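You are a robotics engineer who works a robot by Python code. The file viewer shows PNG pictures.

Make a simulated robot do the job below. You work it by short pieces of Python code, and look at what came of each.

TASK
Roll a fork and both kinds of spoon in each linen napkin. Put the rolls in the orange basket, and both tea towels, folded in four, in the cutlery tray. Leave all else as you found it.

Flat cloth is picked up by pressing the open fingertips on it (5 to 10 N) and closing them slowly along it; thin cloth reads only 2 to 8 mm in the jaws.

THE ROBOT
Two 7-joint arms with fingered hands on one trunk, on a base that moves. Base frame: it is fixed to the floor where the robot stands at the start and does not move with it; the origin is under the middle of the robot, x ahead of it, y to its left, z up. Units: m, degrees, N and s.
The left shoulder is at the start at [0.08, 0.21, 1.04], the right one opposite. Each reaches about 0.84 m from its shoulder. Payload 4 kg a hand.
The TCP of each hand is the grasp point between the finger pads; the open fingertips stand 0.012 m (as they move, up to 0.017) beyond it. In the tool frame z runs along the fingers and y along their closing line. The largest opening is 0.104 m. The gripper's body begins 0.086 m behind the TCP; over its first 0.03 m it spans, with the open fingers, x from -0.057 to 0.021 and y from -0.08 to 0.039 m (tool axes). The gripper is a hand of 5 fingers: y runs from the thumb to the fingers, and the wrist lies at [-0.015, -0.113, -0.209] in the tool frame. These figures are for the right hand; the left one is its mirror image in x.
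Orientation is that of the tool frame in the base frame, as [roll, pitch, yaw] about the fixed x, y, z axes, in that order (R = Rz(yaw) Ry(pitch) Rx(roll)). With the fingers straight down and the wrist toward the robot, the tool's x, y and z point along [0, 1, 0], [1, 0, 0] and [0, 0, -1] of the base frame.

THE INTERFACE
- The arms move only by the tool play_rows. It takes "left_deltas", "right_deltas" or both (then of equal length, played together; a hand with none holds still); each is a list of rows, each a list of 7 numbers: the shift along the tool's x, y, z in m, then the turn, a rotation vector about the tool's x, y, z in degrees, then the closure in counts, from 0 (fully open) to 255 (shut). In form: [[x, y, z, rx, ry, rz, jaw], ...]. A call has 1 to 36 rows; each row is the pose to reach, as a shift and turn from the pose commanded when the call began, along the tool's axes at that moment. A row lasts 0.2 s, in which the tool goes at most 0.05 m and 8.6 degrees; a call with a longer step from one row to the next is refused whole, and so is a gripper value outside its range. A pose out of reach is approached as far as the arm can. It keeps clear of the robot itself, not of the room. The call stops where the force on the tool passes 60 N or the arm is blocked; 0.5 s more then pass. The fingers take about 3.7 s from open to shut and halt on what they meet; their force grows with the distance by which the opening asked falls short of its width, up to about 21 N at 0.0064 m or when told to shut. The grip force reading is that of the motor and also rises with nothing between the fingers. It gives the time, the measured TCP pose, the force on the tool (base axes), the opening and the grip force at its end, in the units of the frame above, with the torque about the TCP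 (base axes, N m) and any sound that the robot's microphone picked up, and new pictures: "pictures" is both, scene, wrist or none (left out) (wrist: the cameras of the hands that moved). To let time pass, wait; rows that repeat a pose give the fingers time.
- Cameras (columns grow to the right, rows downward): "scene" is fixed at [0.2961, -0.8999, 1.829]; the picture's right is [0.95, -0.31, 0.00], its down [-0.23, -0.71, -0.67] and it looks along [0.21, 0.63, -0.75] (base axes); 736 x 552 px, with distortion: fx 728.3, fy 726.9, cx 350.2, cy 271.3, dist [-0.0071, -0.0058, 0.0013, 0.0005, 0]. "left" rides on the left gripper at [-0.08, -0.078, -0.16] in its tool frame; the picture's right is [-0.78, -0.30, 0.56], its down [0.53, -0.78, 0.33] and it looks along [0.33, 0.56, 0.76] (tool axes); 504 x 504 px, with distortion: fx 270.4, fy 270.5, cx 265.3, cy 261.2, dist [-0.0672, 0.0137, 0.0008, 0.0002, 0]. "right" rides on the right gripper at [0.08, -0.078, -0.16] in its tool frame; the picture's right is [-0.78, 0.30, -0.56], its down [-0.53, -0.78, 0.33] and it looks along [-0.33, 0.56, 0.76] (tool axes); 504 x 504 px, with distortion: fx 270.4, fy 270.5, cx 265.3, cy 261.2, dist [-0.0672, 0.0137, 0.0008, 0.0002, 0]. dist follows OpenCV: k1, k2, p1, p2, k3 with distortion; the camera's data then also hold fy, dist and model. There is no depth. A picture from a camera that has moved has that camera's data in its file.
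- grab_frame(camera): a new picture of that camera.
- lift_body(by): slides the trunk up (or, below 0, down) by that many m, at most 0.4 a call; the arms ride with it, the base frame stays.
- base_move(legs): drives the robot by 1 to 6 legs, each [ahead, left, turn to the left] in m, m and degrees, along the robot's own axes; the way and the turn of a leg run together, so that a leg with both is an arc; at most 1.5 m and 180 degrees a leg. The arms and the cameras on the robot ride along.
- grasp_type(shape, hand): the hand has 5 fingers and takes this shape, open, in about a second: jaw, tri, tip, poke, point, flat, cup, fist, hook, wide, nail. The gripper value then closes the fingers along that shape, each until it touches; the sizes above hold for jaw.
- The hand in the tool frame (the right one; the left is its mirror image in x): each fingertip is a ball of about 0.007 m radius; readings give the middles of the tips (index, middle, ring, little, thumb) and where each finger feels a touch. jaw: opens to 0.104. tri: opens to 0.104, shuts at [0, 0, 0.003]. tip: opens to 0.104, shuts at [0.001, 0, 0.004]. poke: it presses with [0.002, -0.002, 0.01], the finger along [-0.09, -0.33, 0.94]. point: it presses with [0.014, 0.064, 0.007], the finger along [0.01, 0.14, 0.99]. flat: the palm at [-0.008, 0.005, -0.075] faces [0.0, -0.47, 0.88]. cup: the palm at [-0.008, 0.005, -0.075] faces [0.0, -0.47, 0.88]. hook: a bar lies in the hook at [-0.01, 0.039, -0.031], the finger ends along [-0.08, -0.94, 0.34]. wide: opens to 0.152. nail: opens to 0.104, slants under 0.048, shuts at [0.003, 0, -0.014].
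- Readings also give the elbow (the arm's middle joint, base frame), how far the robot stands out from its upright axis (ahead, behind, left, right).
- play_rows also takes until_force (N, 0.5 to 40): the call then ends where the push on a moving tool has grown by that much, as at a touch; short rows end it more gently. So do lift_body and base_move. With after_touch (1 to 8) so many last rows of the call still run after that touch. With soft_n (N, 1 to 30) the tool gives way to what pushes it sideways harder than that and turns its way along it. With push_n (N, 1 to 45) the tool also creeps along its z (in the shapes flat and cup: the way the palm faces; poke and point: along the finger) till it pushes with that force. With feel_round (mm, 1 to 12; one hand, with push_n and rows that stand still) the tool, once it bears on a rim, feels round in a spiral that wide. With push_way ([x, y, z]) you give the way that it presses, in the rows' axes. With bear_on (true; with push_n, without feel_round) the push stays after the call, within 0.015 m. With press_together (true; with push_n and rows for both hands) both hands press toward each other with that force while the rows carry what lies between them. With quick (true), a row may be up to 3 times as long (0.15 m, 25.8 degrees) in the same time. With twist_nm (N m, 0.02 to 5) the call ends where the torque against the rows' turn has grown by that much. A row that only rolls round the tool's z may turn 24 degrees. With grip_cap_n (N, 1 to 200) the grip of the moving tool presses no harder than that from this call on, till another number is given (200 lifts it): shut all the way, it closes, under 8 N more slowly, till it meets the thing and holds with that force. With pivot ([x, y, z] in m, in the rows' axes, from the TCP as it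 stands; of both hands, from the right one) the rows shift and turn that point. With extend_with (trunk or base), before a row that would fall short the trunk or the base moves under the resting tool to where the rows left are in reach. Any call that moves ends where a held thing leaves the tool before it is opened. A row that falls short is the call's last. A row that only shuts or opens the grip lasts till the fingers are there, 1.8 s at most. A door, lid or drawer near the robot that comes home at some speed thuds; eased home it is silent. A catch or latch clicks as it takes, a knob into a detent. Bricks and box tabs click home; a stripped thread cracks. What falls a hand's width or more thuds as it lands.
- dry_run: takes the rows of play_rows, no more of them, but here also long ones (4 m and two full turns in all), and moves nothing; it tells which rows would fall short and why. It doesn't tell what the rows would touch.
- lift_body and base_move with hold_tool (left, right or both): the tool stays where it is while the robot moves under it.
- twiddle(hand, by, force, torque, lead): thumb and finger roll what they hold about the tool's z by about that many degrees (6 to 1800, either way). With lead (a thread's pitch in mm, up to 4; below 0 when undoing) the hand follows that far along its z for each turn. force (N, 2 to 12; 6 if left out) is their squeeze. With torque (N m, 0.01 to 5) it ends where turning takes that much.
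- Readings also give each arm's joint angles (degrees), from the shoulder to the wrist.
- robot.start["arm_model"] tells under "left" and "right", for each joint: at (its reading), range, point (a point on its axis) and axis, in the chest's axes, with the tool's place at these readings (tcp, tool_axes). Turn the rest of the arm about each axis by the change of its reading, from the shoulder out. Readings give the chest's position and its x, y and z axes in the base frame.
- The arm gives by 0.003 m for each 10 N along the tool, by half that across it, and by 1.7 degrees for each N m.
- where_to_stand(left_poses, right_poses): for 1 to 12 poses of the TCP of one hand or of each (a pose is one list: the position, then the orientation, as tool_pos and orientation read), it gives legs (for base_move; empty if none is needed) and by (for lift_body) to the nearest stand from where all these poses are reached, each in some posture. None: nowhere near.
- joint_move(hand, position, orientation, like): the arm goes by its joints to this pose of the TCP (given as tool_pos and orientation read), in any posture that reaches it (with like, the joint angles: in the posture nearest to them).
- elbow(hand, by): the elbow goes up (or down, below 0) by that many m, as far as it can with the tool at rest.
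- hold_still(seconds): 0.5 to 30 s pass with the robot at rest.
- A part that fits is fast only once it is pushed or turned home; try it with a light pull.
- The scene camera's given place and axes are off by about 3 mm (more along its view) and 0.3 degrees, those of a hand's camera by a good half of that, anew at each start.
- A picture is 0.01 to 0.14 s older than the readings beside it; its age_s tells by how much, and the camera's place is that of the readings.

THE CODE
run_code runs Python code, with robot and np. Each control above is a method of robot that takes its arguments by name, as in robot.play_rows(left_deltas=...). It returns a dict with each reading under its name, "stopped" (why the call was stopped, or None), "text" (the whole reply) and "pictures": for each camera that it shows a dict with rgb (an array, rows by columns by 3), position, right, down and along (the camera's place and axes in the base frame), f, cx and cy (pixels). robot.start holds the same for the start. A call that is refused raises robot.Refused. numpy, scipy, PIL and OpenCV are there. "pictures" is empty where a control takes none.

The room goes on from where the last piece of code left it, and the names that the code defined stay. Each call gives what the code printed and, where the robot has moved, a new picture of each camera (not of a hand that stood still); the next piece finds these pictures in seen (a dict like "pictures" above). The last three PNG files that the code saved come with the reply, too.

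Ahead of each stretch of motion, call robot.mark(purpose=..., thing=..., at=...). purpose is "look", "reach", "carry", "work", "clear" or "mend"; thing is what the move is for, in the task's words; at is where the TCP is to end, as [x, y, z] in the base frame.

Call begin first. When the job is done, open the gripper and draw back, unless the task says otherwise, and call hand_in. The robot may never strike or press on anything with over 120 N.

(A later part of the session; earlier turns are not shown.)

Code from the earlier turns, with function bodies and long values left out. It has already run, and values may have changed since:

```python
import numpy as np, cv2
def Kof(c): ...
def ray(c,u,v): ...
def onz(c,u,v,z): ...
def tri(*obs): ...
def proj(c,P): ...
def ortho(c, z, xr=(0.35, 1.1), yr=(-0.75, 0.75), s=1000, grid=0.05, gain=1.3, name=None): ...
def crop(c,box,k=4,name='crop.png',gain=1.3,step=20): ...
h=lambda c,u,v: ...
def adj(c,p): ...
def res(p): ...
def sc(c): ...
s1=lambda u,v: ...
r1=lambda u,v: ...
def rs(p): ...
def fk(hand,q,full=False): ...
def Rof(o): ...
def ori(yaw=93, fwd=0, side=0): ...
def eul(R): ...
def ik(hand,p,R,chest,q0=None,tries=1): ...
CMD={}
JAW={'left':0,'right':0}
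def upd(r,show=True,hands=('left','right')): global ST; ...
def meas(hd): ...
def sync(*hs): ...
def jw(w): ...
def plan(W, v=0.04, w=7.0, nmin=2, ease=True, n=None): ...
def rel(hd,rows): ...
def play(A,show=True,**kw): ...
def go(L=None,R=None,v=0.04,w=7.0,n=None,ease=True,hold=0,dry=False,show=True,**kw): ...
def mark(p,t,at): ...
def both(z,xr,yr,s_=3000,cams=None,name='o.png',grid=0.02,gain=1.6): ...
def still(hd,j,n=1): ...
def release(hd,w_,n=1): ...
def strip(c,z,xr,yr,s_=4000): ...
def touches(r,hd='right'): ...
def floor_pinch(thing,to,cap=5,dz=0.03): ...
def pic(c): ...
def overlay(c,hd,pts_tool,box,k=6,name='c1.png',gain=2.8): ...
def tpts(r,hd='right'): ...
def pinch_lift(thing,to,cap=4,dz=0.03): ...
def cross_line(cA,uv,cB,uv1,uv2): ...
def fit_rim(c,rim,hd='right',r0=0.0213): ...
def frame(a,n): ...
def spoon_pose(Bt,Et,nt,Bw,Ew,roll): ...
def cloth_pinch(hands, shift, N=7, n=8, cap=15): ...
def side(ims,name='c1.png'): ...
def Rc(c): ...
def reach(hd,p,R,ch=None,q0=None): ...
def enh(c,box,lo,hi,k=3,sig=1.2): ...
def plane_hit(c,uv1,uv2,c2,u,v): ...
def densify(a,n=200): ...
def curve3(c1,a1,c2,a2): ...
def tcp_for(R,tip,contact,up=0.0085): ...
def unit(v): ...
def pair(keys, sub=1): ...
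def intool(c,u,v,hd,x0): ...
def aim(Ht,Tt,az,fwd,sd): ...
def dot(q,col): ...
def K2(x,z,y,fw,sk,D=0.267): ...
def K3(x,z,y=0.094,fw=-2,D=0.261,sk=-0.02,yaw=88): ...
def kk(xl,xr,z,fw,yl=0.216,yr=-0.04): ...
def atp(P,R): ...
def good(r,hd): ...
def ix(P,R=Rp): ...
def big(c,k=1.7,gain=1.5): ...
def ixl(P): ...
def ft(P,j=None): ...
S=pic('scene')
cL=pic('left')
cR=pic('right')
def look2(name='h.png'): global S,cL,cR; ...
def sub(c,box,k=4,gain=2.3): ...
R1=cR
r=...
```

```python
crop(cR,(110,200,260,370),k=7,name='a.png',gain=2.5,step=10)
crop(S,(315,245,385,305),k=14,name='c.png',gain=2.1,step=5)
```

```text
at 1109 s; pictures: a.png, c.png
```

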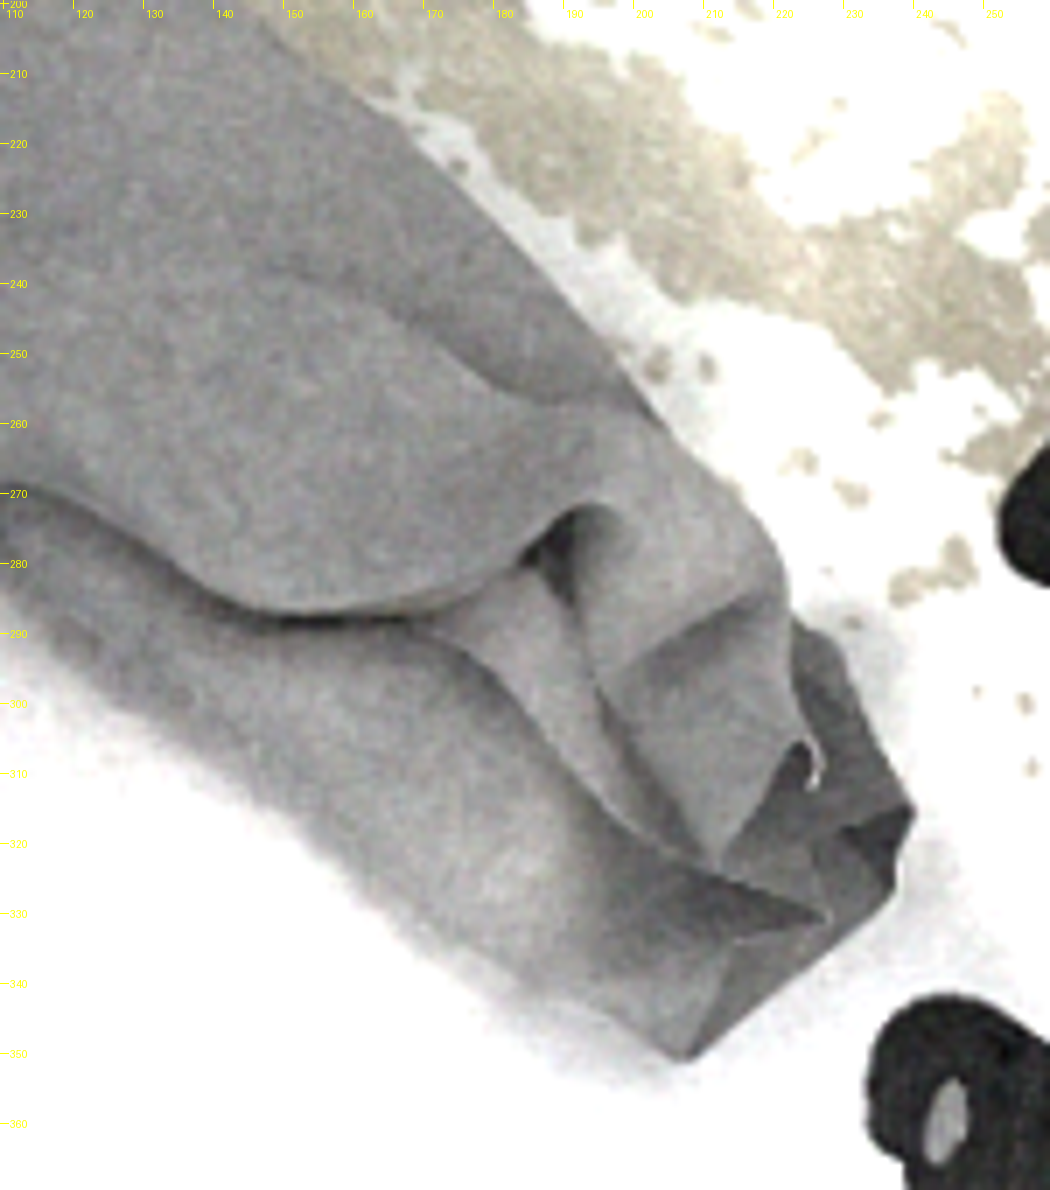

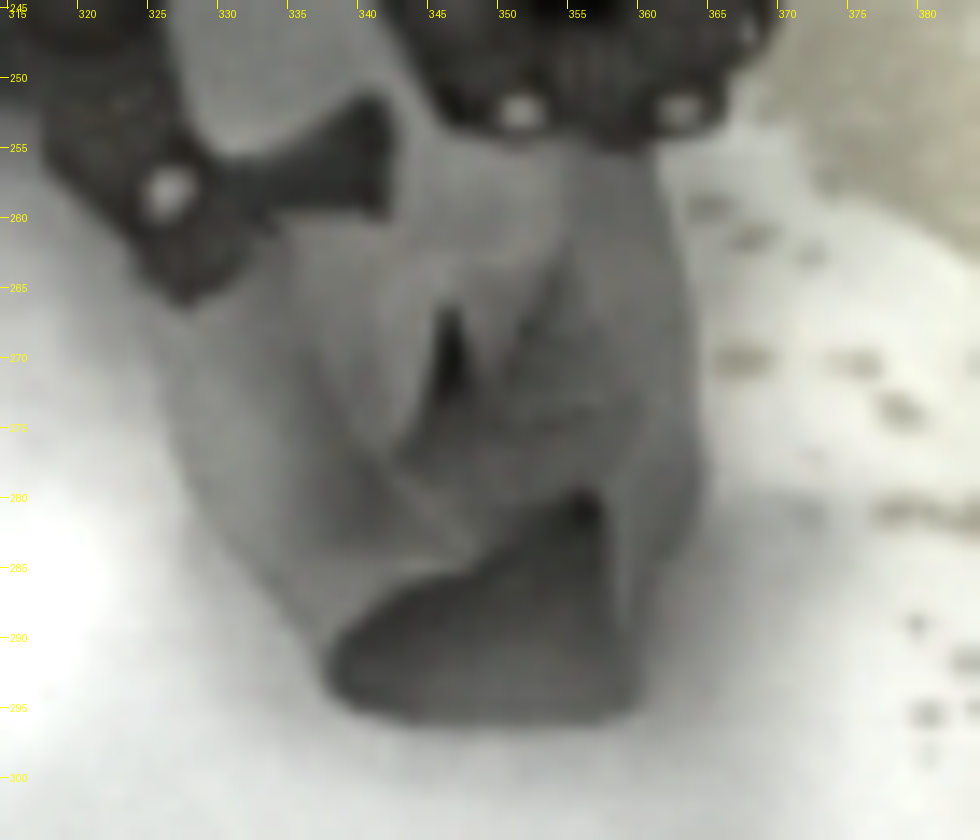

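```python
print('notch',tri((cR,223,305.5),(S,346.5,266.3)))
print('tip',tri((cR,211,322),(S,342.5,277.5)))
print('tip2',tri((cR,226,312),(S,348,274)))
print('cave apex',tri((cR,193,271.5),(S,341,251.5)))
print('flap corner',tri((cR,228,330.5),(S,348.5,284)))
print('near bottom corner',tri((cR,207.5,351),(S,338,292)), onz(cR,207.5,351,0.756))
print('far fold',tri((cR,239.5,315.5),(S,357.5,279.5)),tri((cR,237,326),(S,360,294)), onz(cR,237,327,0.753))
print(onz(S,345,296,0.752),onz(S,358,296,0.752))
```

```text
notch (array([ 0.5732, -0.0224,  0.8044]), [0.0001, 0.0001])
tip (array([ 0.5638, -0.0278,  0.7819]), [0.0007, 0.0007])
tip2 (array([ 0.5747, -0.0311,  0.7927]), [0.0018, 0.0018])
cave apex (array([0.5754, 0.0163, 0.8065]), [0.0011, 0.0011])
flap corner (array([ 0.5696, -0.0462,  0.7807]), [0.0003, 0.0003])
near bottom corner (array([ 0.5482, -0.0459,  0.7643]), [0.0001, 0.0001]) [ 0.5509494  -0.04823913  0.756     ]
far fold (array([ 0.5872, -0.0456,  0.7862]), [0.0003, 0.0003]) (array([ 0.5893, -0.0585,  0.7586]), [0.0012, 0.0012]) [ 0.59245211 -0.06090638  0.753     ]
[ 0.56093841 -0.04967473  0.752     ] [ 0.58461768 -0.05746384  0.752     ]
at 1109 s; pictures: none, as the robot has not moved
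```

```python
RR=ori(95,1.3)
mark('reach','grey napkin: right corner of the tail',[0.577,-0.017,0.799])
r=go(R=[(np.array([0.578,-0.018,0.83]),RR,jw(0.042)),(np.array([0.578,-0.017,0.7985]),RR,None)],v=0.012,show=False)
look2();a=sub(cR,(150,200,350,420),4,2.6)
j0=JAW['right']
r=play({'right':[(*CMD['right'],j0+(255-j0)*i/6) for i in range(1,7)]+[(*CMD['right'],255)]*2},grip_cap_n=14)
print(good(r,'right'))
look2();side([a,sub(cR,(150,200,350,420),4,2.6)],'h.png')
crop(S,(305,235,395,310),k=11,name='c.png',gain=2.1,step=10)
```

```text
t 1113.9 stopped: None
  right [0.5772, -0.0176, 0.7982] [178.9, 0.1, 95.3] F [-0.4, 0.2, -0.7] w 0.0048 gf 14.2 q [39.6, 42.8, -82.8, 103.2, 15.6, -78.9, 48.3] el [0.304, -0.285, 0.917]
  > left_mean force: [-1.31, 1.06, 0.12]
  > right_mean force: [-0.31, 0.07, -0.6]
  > right joints allow a turn about the tool's z of: [60.0, -210.0]
  > stops so far: 1, the hardest at 63 N
(0.0097, 0.0097)
at 1114 s; pictures: scene, right, h.png, c.png
```

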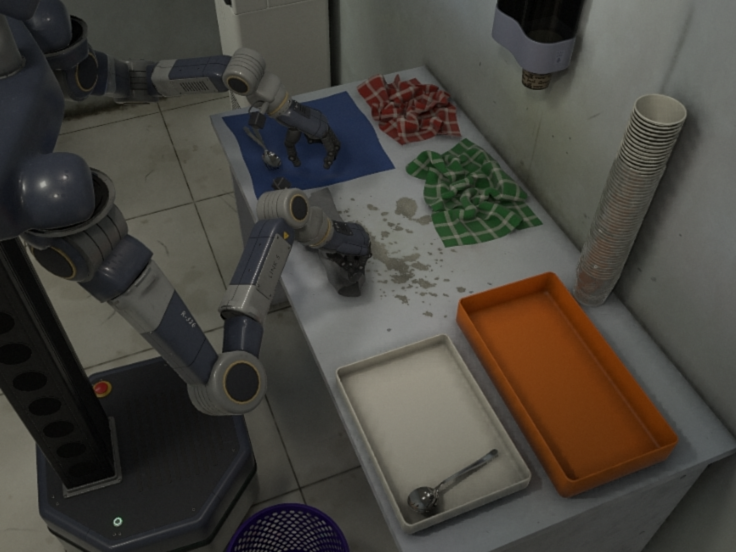

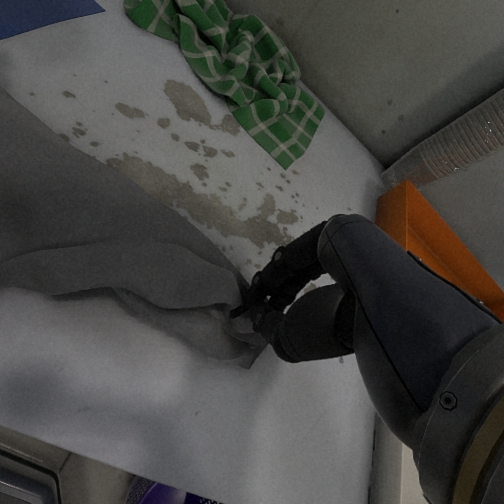

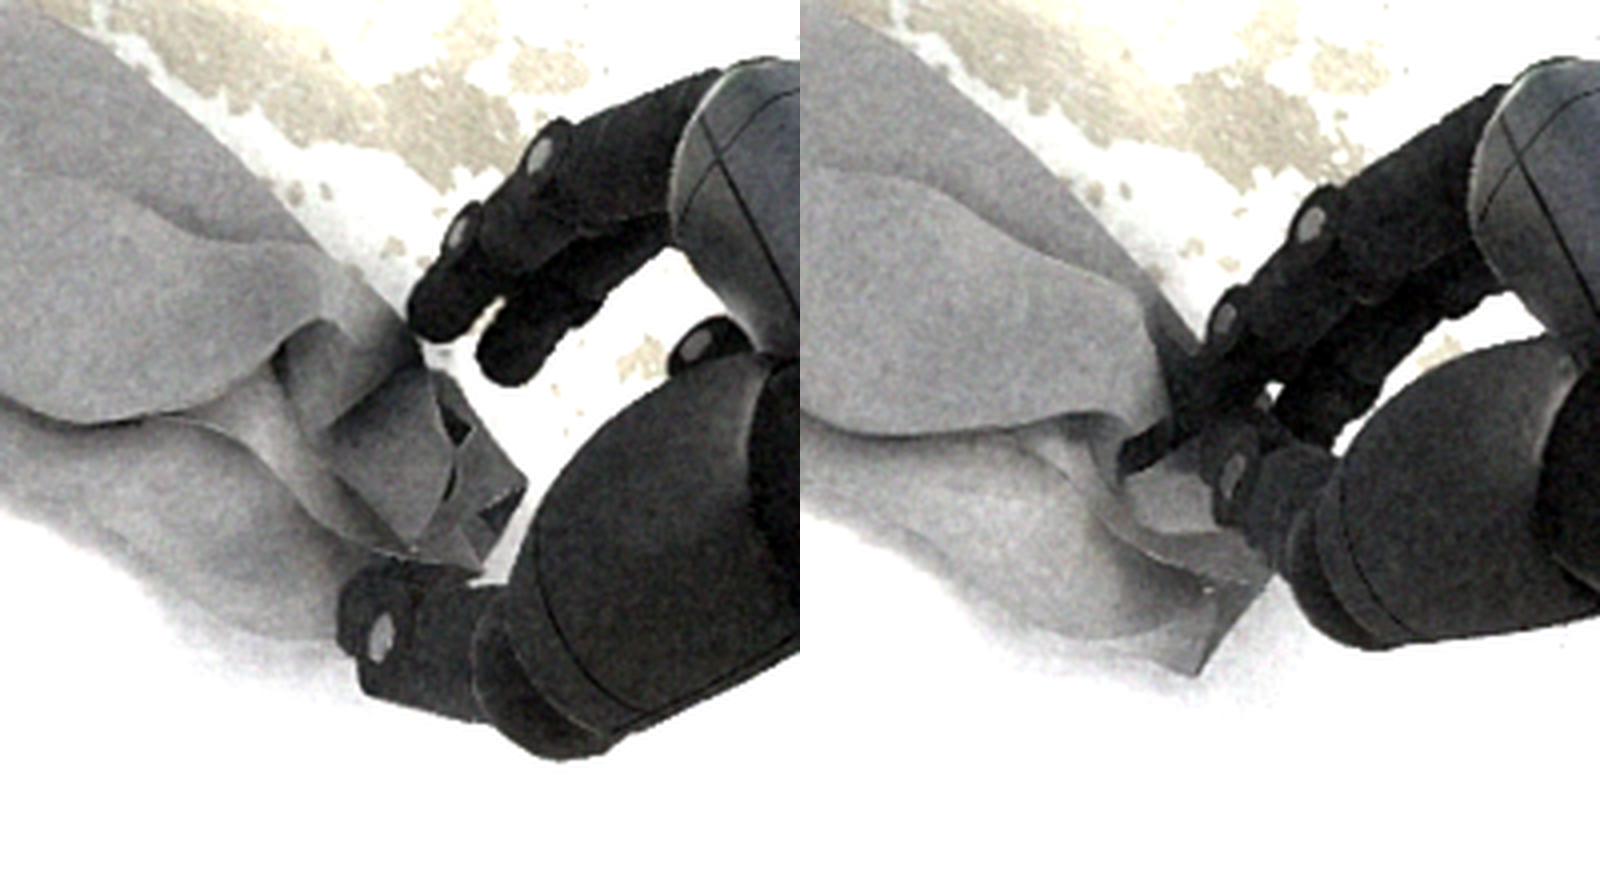

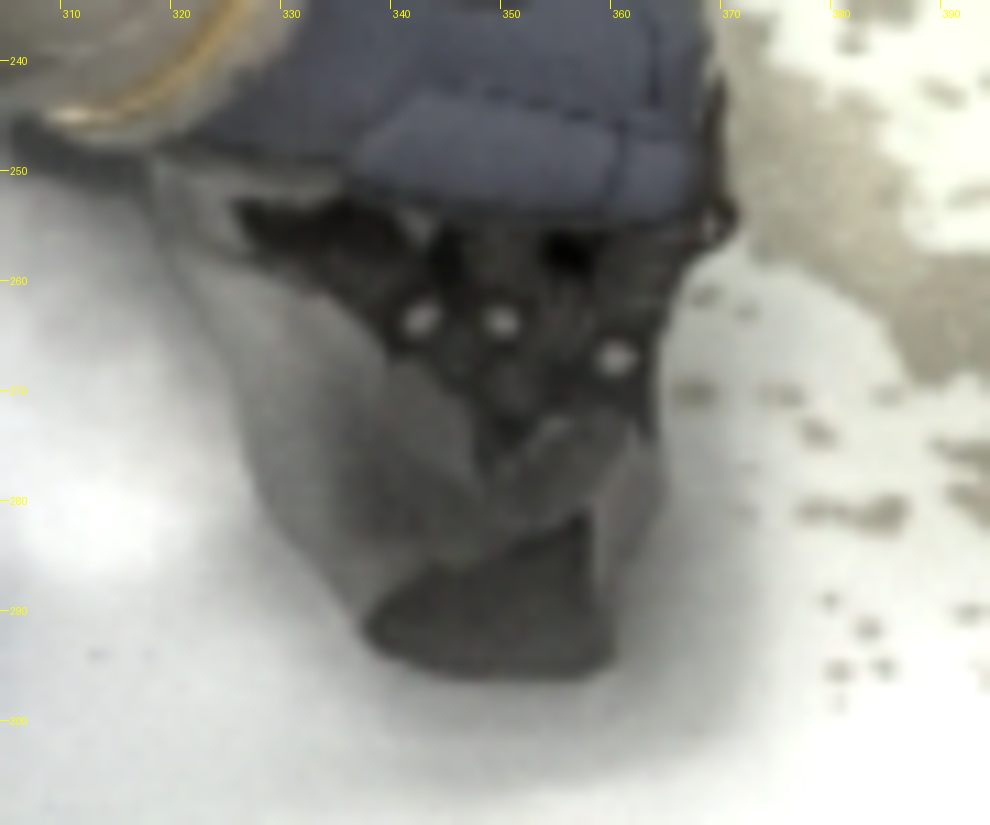

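```python
mark('work','grey napkin: spread the tail',[0.505,-0.05,0.785])
r=go(R=[(np.array([0.566,-0.026,0.815]),RR,None),(np.array([0.545,-0.038,0.82]),RR,None)],v=0.007)
print(good(r,'right'))
look2();side([sub(cR,(0,100,350,450),3,2.6),sub(S,(290,210,400,310),7,2.1)],'h.png')
```

```text
t 1115.3 stopped: stopped in row 4 (right hand): the held thing left the tool; the commanded pose is now the measured one
  right [0.5658, -0.0256, 0.8134] [178.9, 0.1, 95.3] F [-0.8, 0.7, 0.2] w 0.0 gf 4.7 q [41.9, 43.7, -83.1, 107.4, 17.1, -81.7, 48.0] el [0.3, -0.293, 0.92]
  > right joints allow a turn about the tool's z of: [50.0, -210.0]
  > stops so far: 1, the hardest at 63 N
  > stopped in row 4 (right hand): the held thing left the tool; the commanded pose is now the measured one
(0.0127, 0.0129)
at 1115 s; pictures: scene, right, h.png
```

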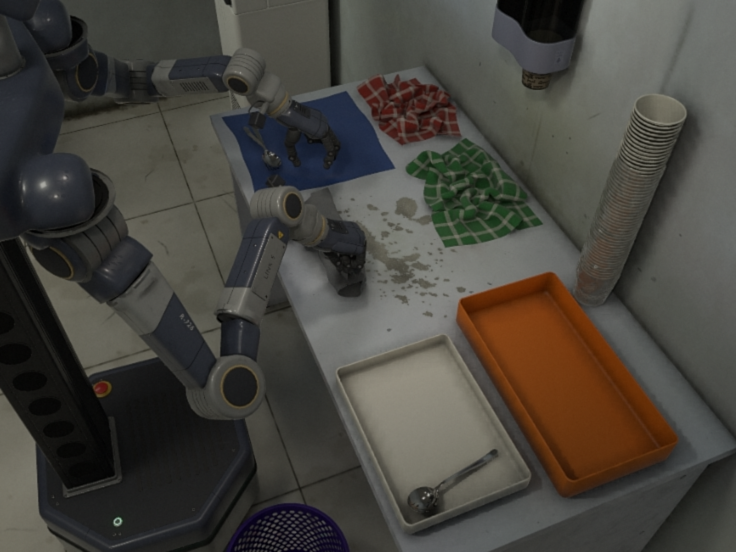

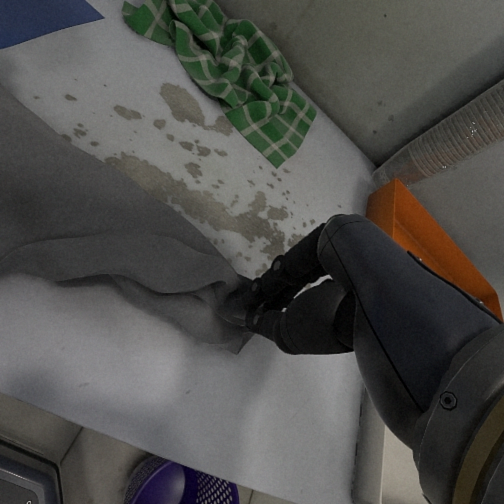

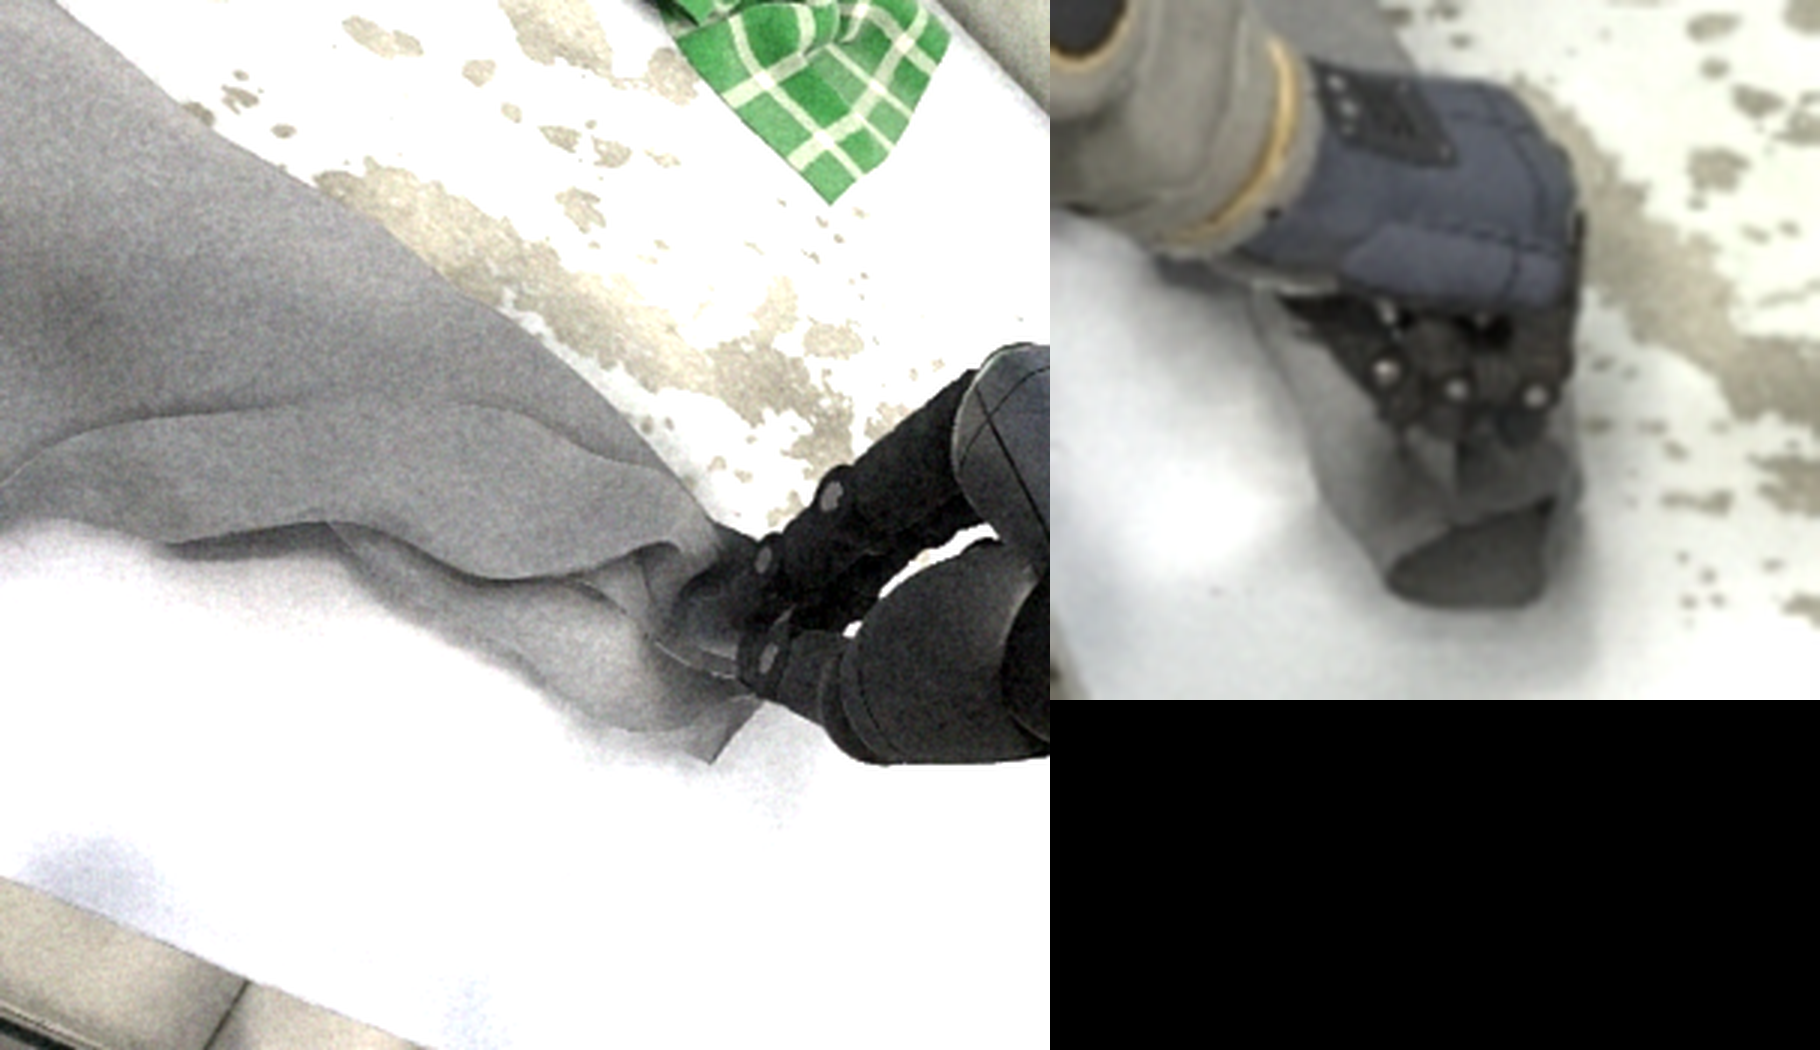

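```python
Rr=ori(98,0)
FTR=np.array([0.0,0.031,0.004])
def fr(P,j=None): return (np.array(P,float)-Rr.apply(FTR),Rr,j)
mark('mend','grey napkin: hem at the head end',[0.585,0.01,0.80])
r=go(R=[fr([0.606,0.0,0.826],jw(0.04)),fr([0.619,0.012,0.812],jw(0.048)),fr([0.617,0.014,0.796],None)],v=0.01,show=False)
look2();a=sub(cR,(0,100,350,450),2,2.6)
r=go(R=[fr([0.595,0.013,0.794]),fr([0.572,0.010,0.791])],v=0.005)
look2();side([a,sub(cR,(0,100,350,450),3,2.6)],'h.png')
crop(S,(290,220,395,310),k=9,name='c.png',gain=2.1,step=10)
```

```text
t 1120.6 stopped: None
  right [0.5416, 0.006, 0.7951] [-179.9, -0.2, 97.9] F [1.2, 1.1, -1.5] w 0.0475 gf 0.0 q [39.1, 40.4, -86.0, 107.8, 13.8, -82.0, 49.9] el [0.298, -0.278, 0.908]
  > right joints allow a turn about the tool's z of: [50.0, -220.0]
  > stops so far: 1, the hardest at 63 N
at 1121 s; pictures: scene, right, h.png, c.png
```

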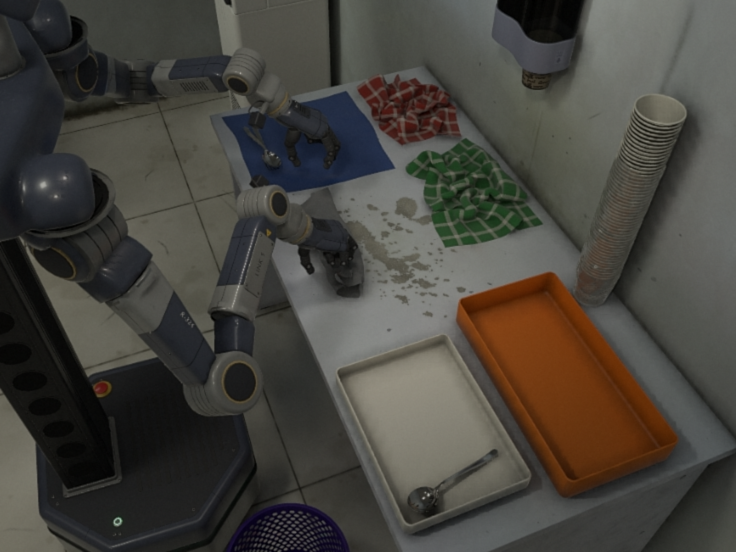

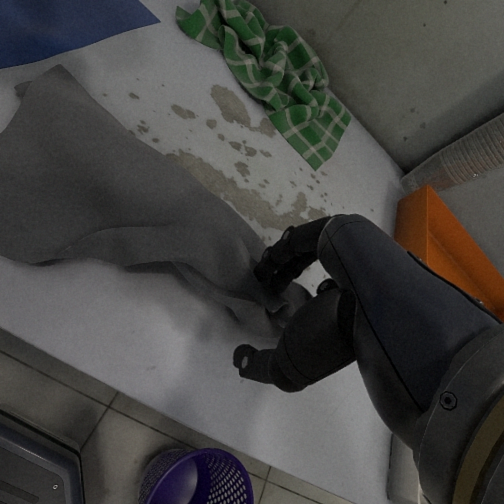

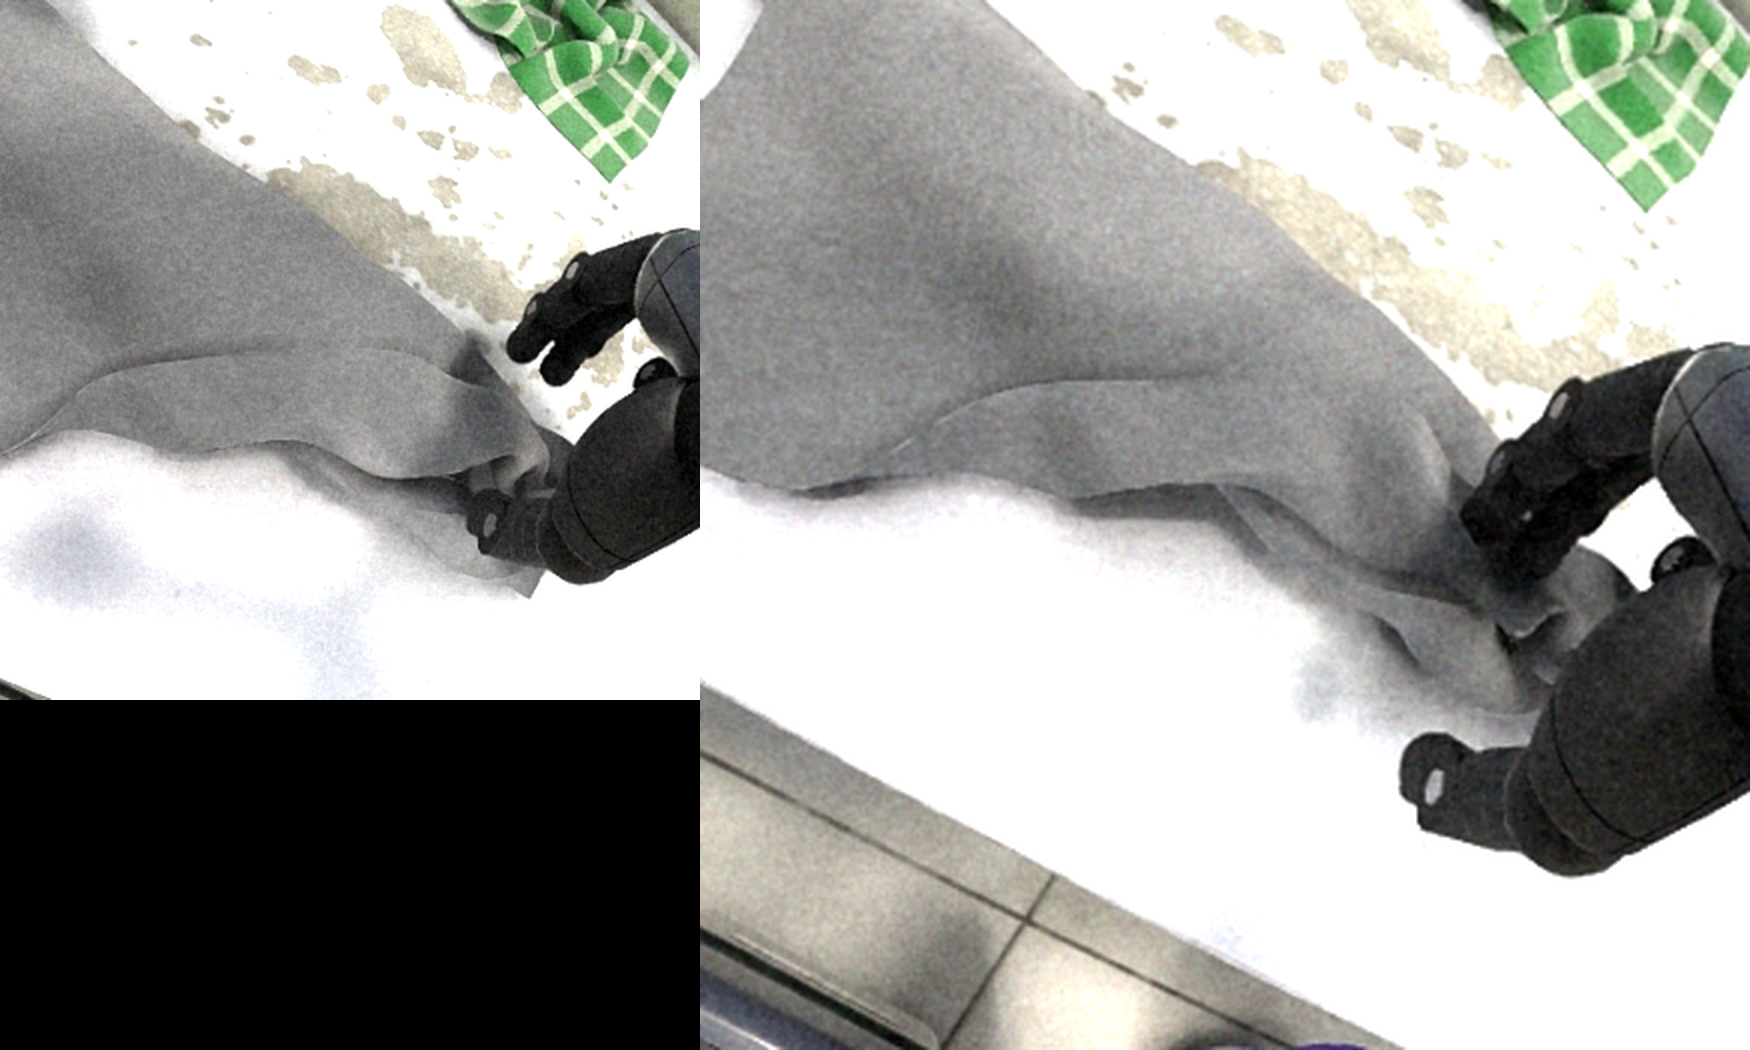

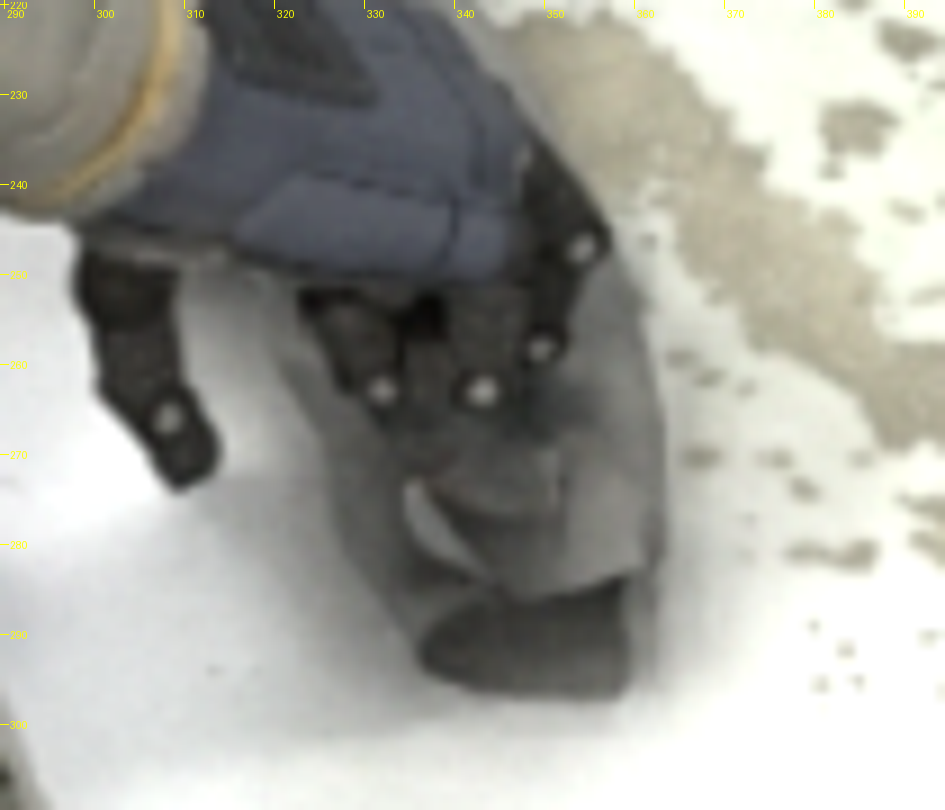

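```python
r=go(R=[fr([0.552,0.008,0.791]),fr([0.535,0.006,0.785])],v=0.005)
look2();side([sub(cR,(0,100,350,450),3,2.6),sub(S,(290,210,400,310),7,2.1)],'h.png')
```

```text
t 1123.1 stopped: None
  right [0.5043, 0.0018, 0.7893] [-179.9, -0.2, 97.9] F [1.3, 1.1, -0.8] w 0.0475 gf 0.0 q [46.5, 36.7, -94.4, 114.2, 9.2, -83.7, 51.5] el [0.271, -0.285, 0.898]
  > right joints allow a turn about the tool's z of: [50.0, -230.0]
  > stops so far: 1, the hardest at 63 N
at 1123 s; pictures: scene, right, h.png
```

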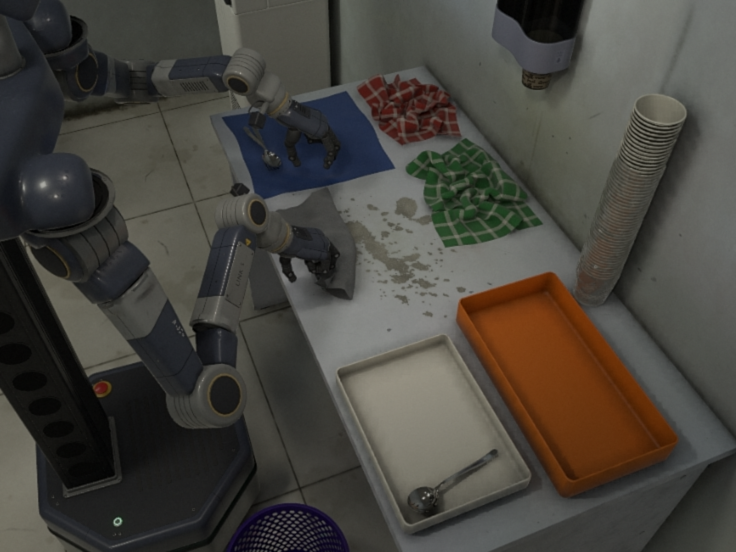

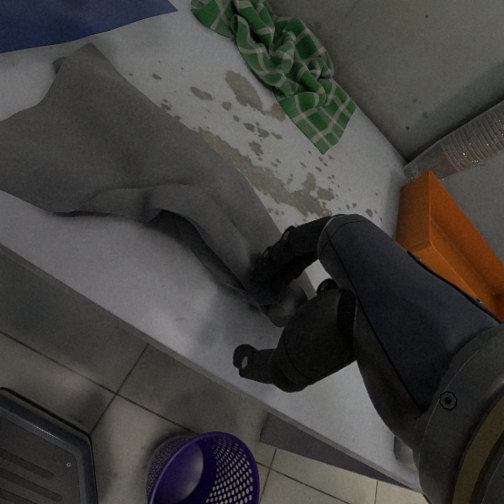

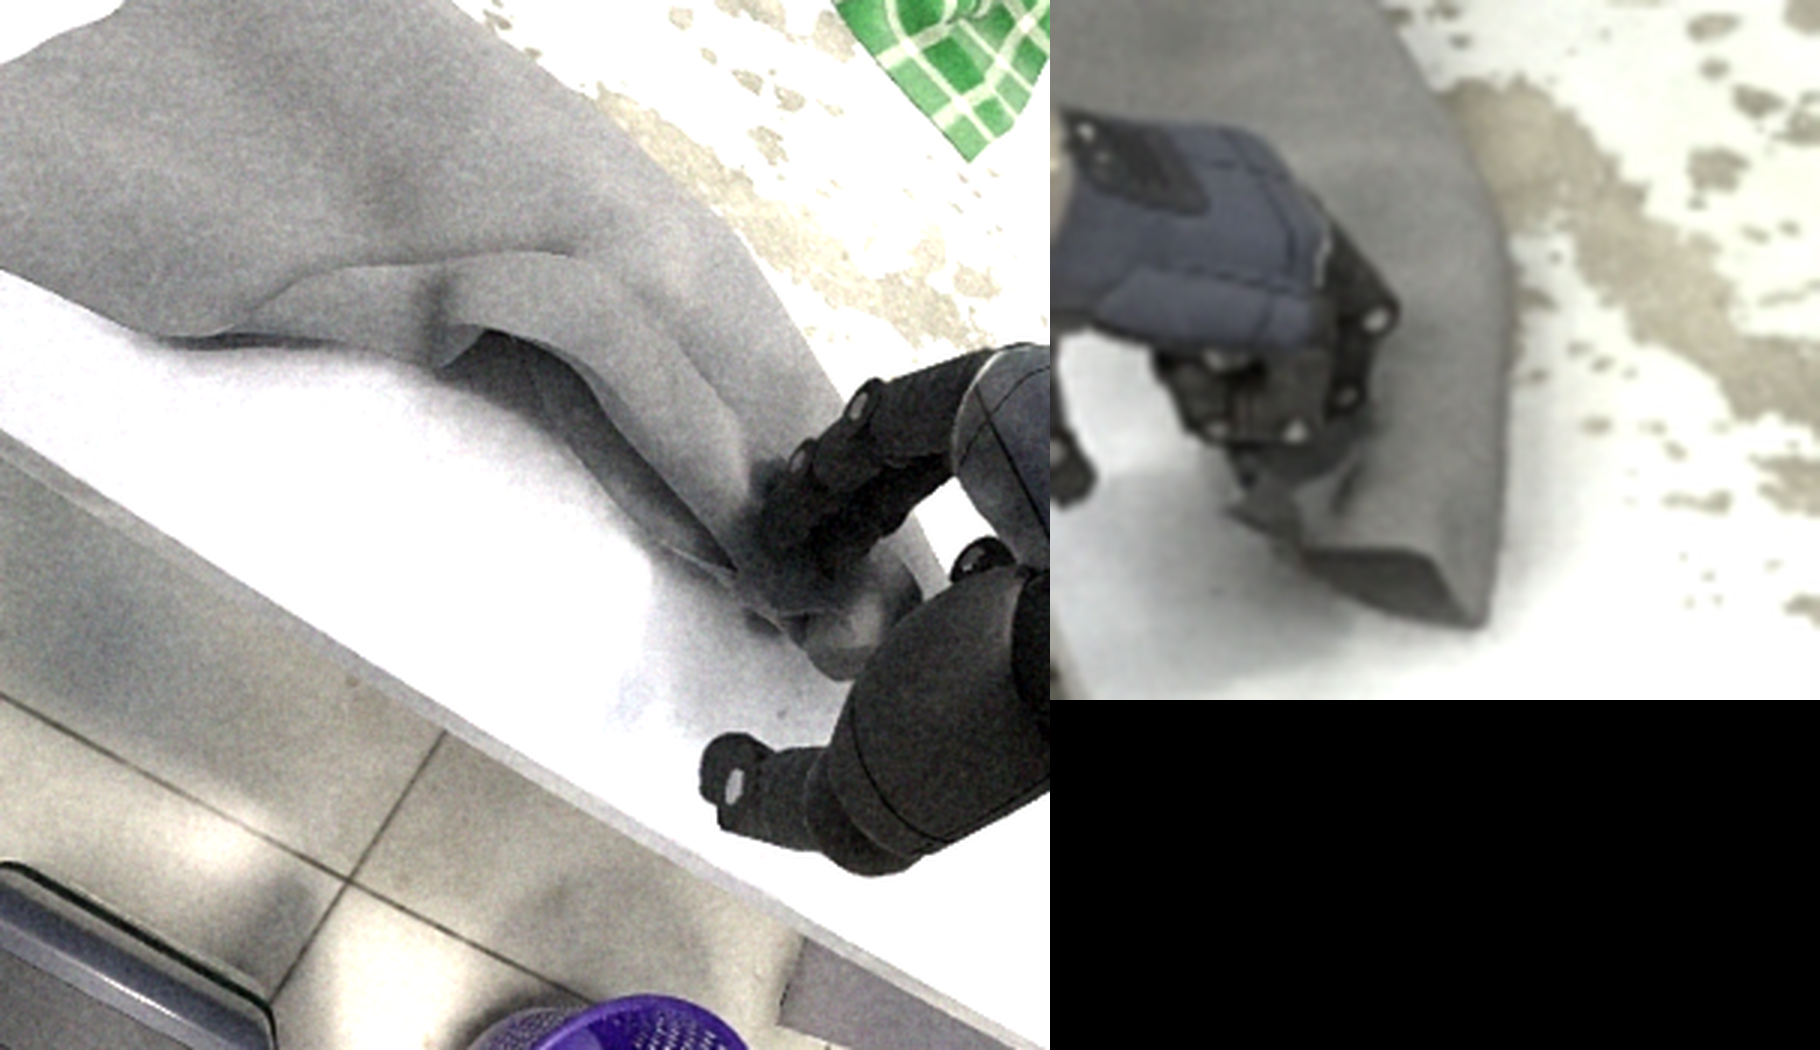

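```python
r=go(R=[fr([0.521,0.006,0.775]),fr([0.511,0.005,0.766]),(np.array([0.472,0.0,0.7685]),Rr,jw(0.03))],v=0.005)
mark('clear','grey napkin',[0.56,-0.04,0.85])
r=go(R=[(np.array([0.473,0.0,0.795]),ori(98,2),jw(0.032)),(np.array([0.51,-0.025,0.835]),ori(100,4),jw(0.04)),(np.array([0.56,-0.045,0.85]),ori(102,2),jw(0.046))],v=0.022)
look2();side([sub(cL,(250,60,504,420),3,2.3),sub(cR,(0,60,280,420),3,2.5)],'h.png')
both(0.768,(0.44,0.66),(-0.08,0.28),s_=2800,cams=[cL,cR,S],name='o.png',grid=0.02,gain=2.1)
```

```text
t 1126.2 stopped: None
  right [0.4726, -0.0, 0.7689] [-179.8, -0.2, 97.9] F [-0.1, 0.8, -1.0] w 0.0275 gf 0.1 q [55.6, 33.9, -107.0, 117.2, 3.3, -81.7, 54.2] el [0.242, -0.294, 0.892]
  > right joints allow a turn about the tool's z of: [50.0, -240.0]
  > stops so far: 1, the hardest at 63 N
t 1128.4 stopped: None
  right [0.56, -0.0453, 0.8502] [177.9, -0.1, 102.2] F [-0.4, 1.8, -1.4] w 0.0444 gf 0.1 q [47.9, 47.8, -80.9, 112.8, 26.7, -81.2, 38.9] el [0.294, -0.317, 0.934]
  > right joints allow a turn about the tool's z of: [50.0, -210.0]
  > stops so far: 1, the hardest at 63 N
at 1128 s; pictures: scene, right, h.png, o.png
```

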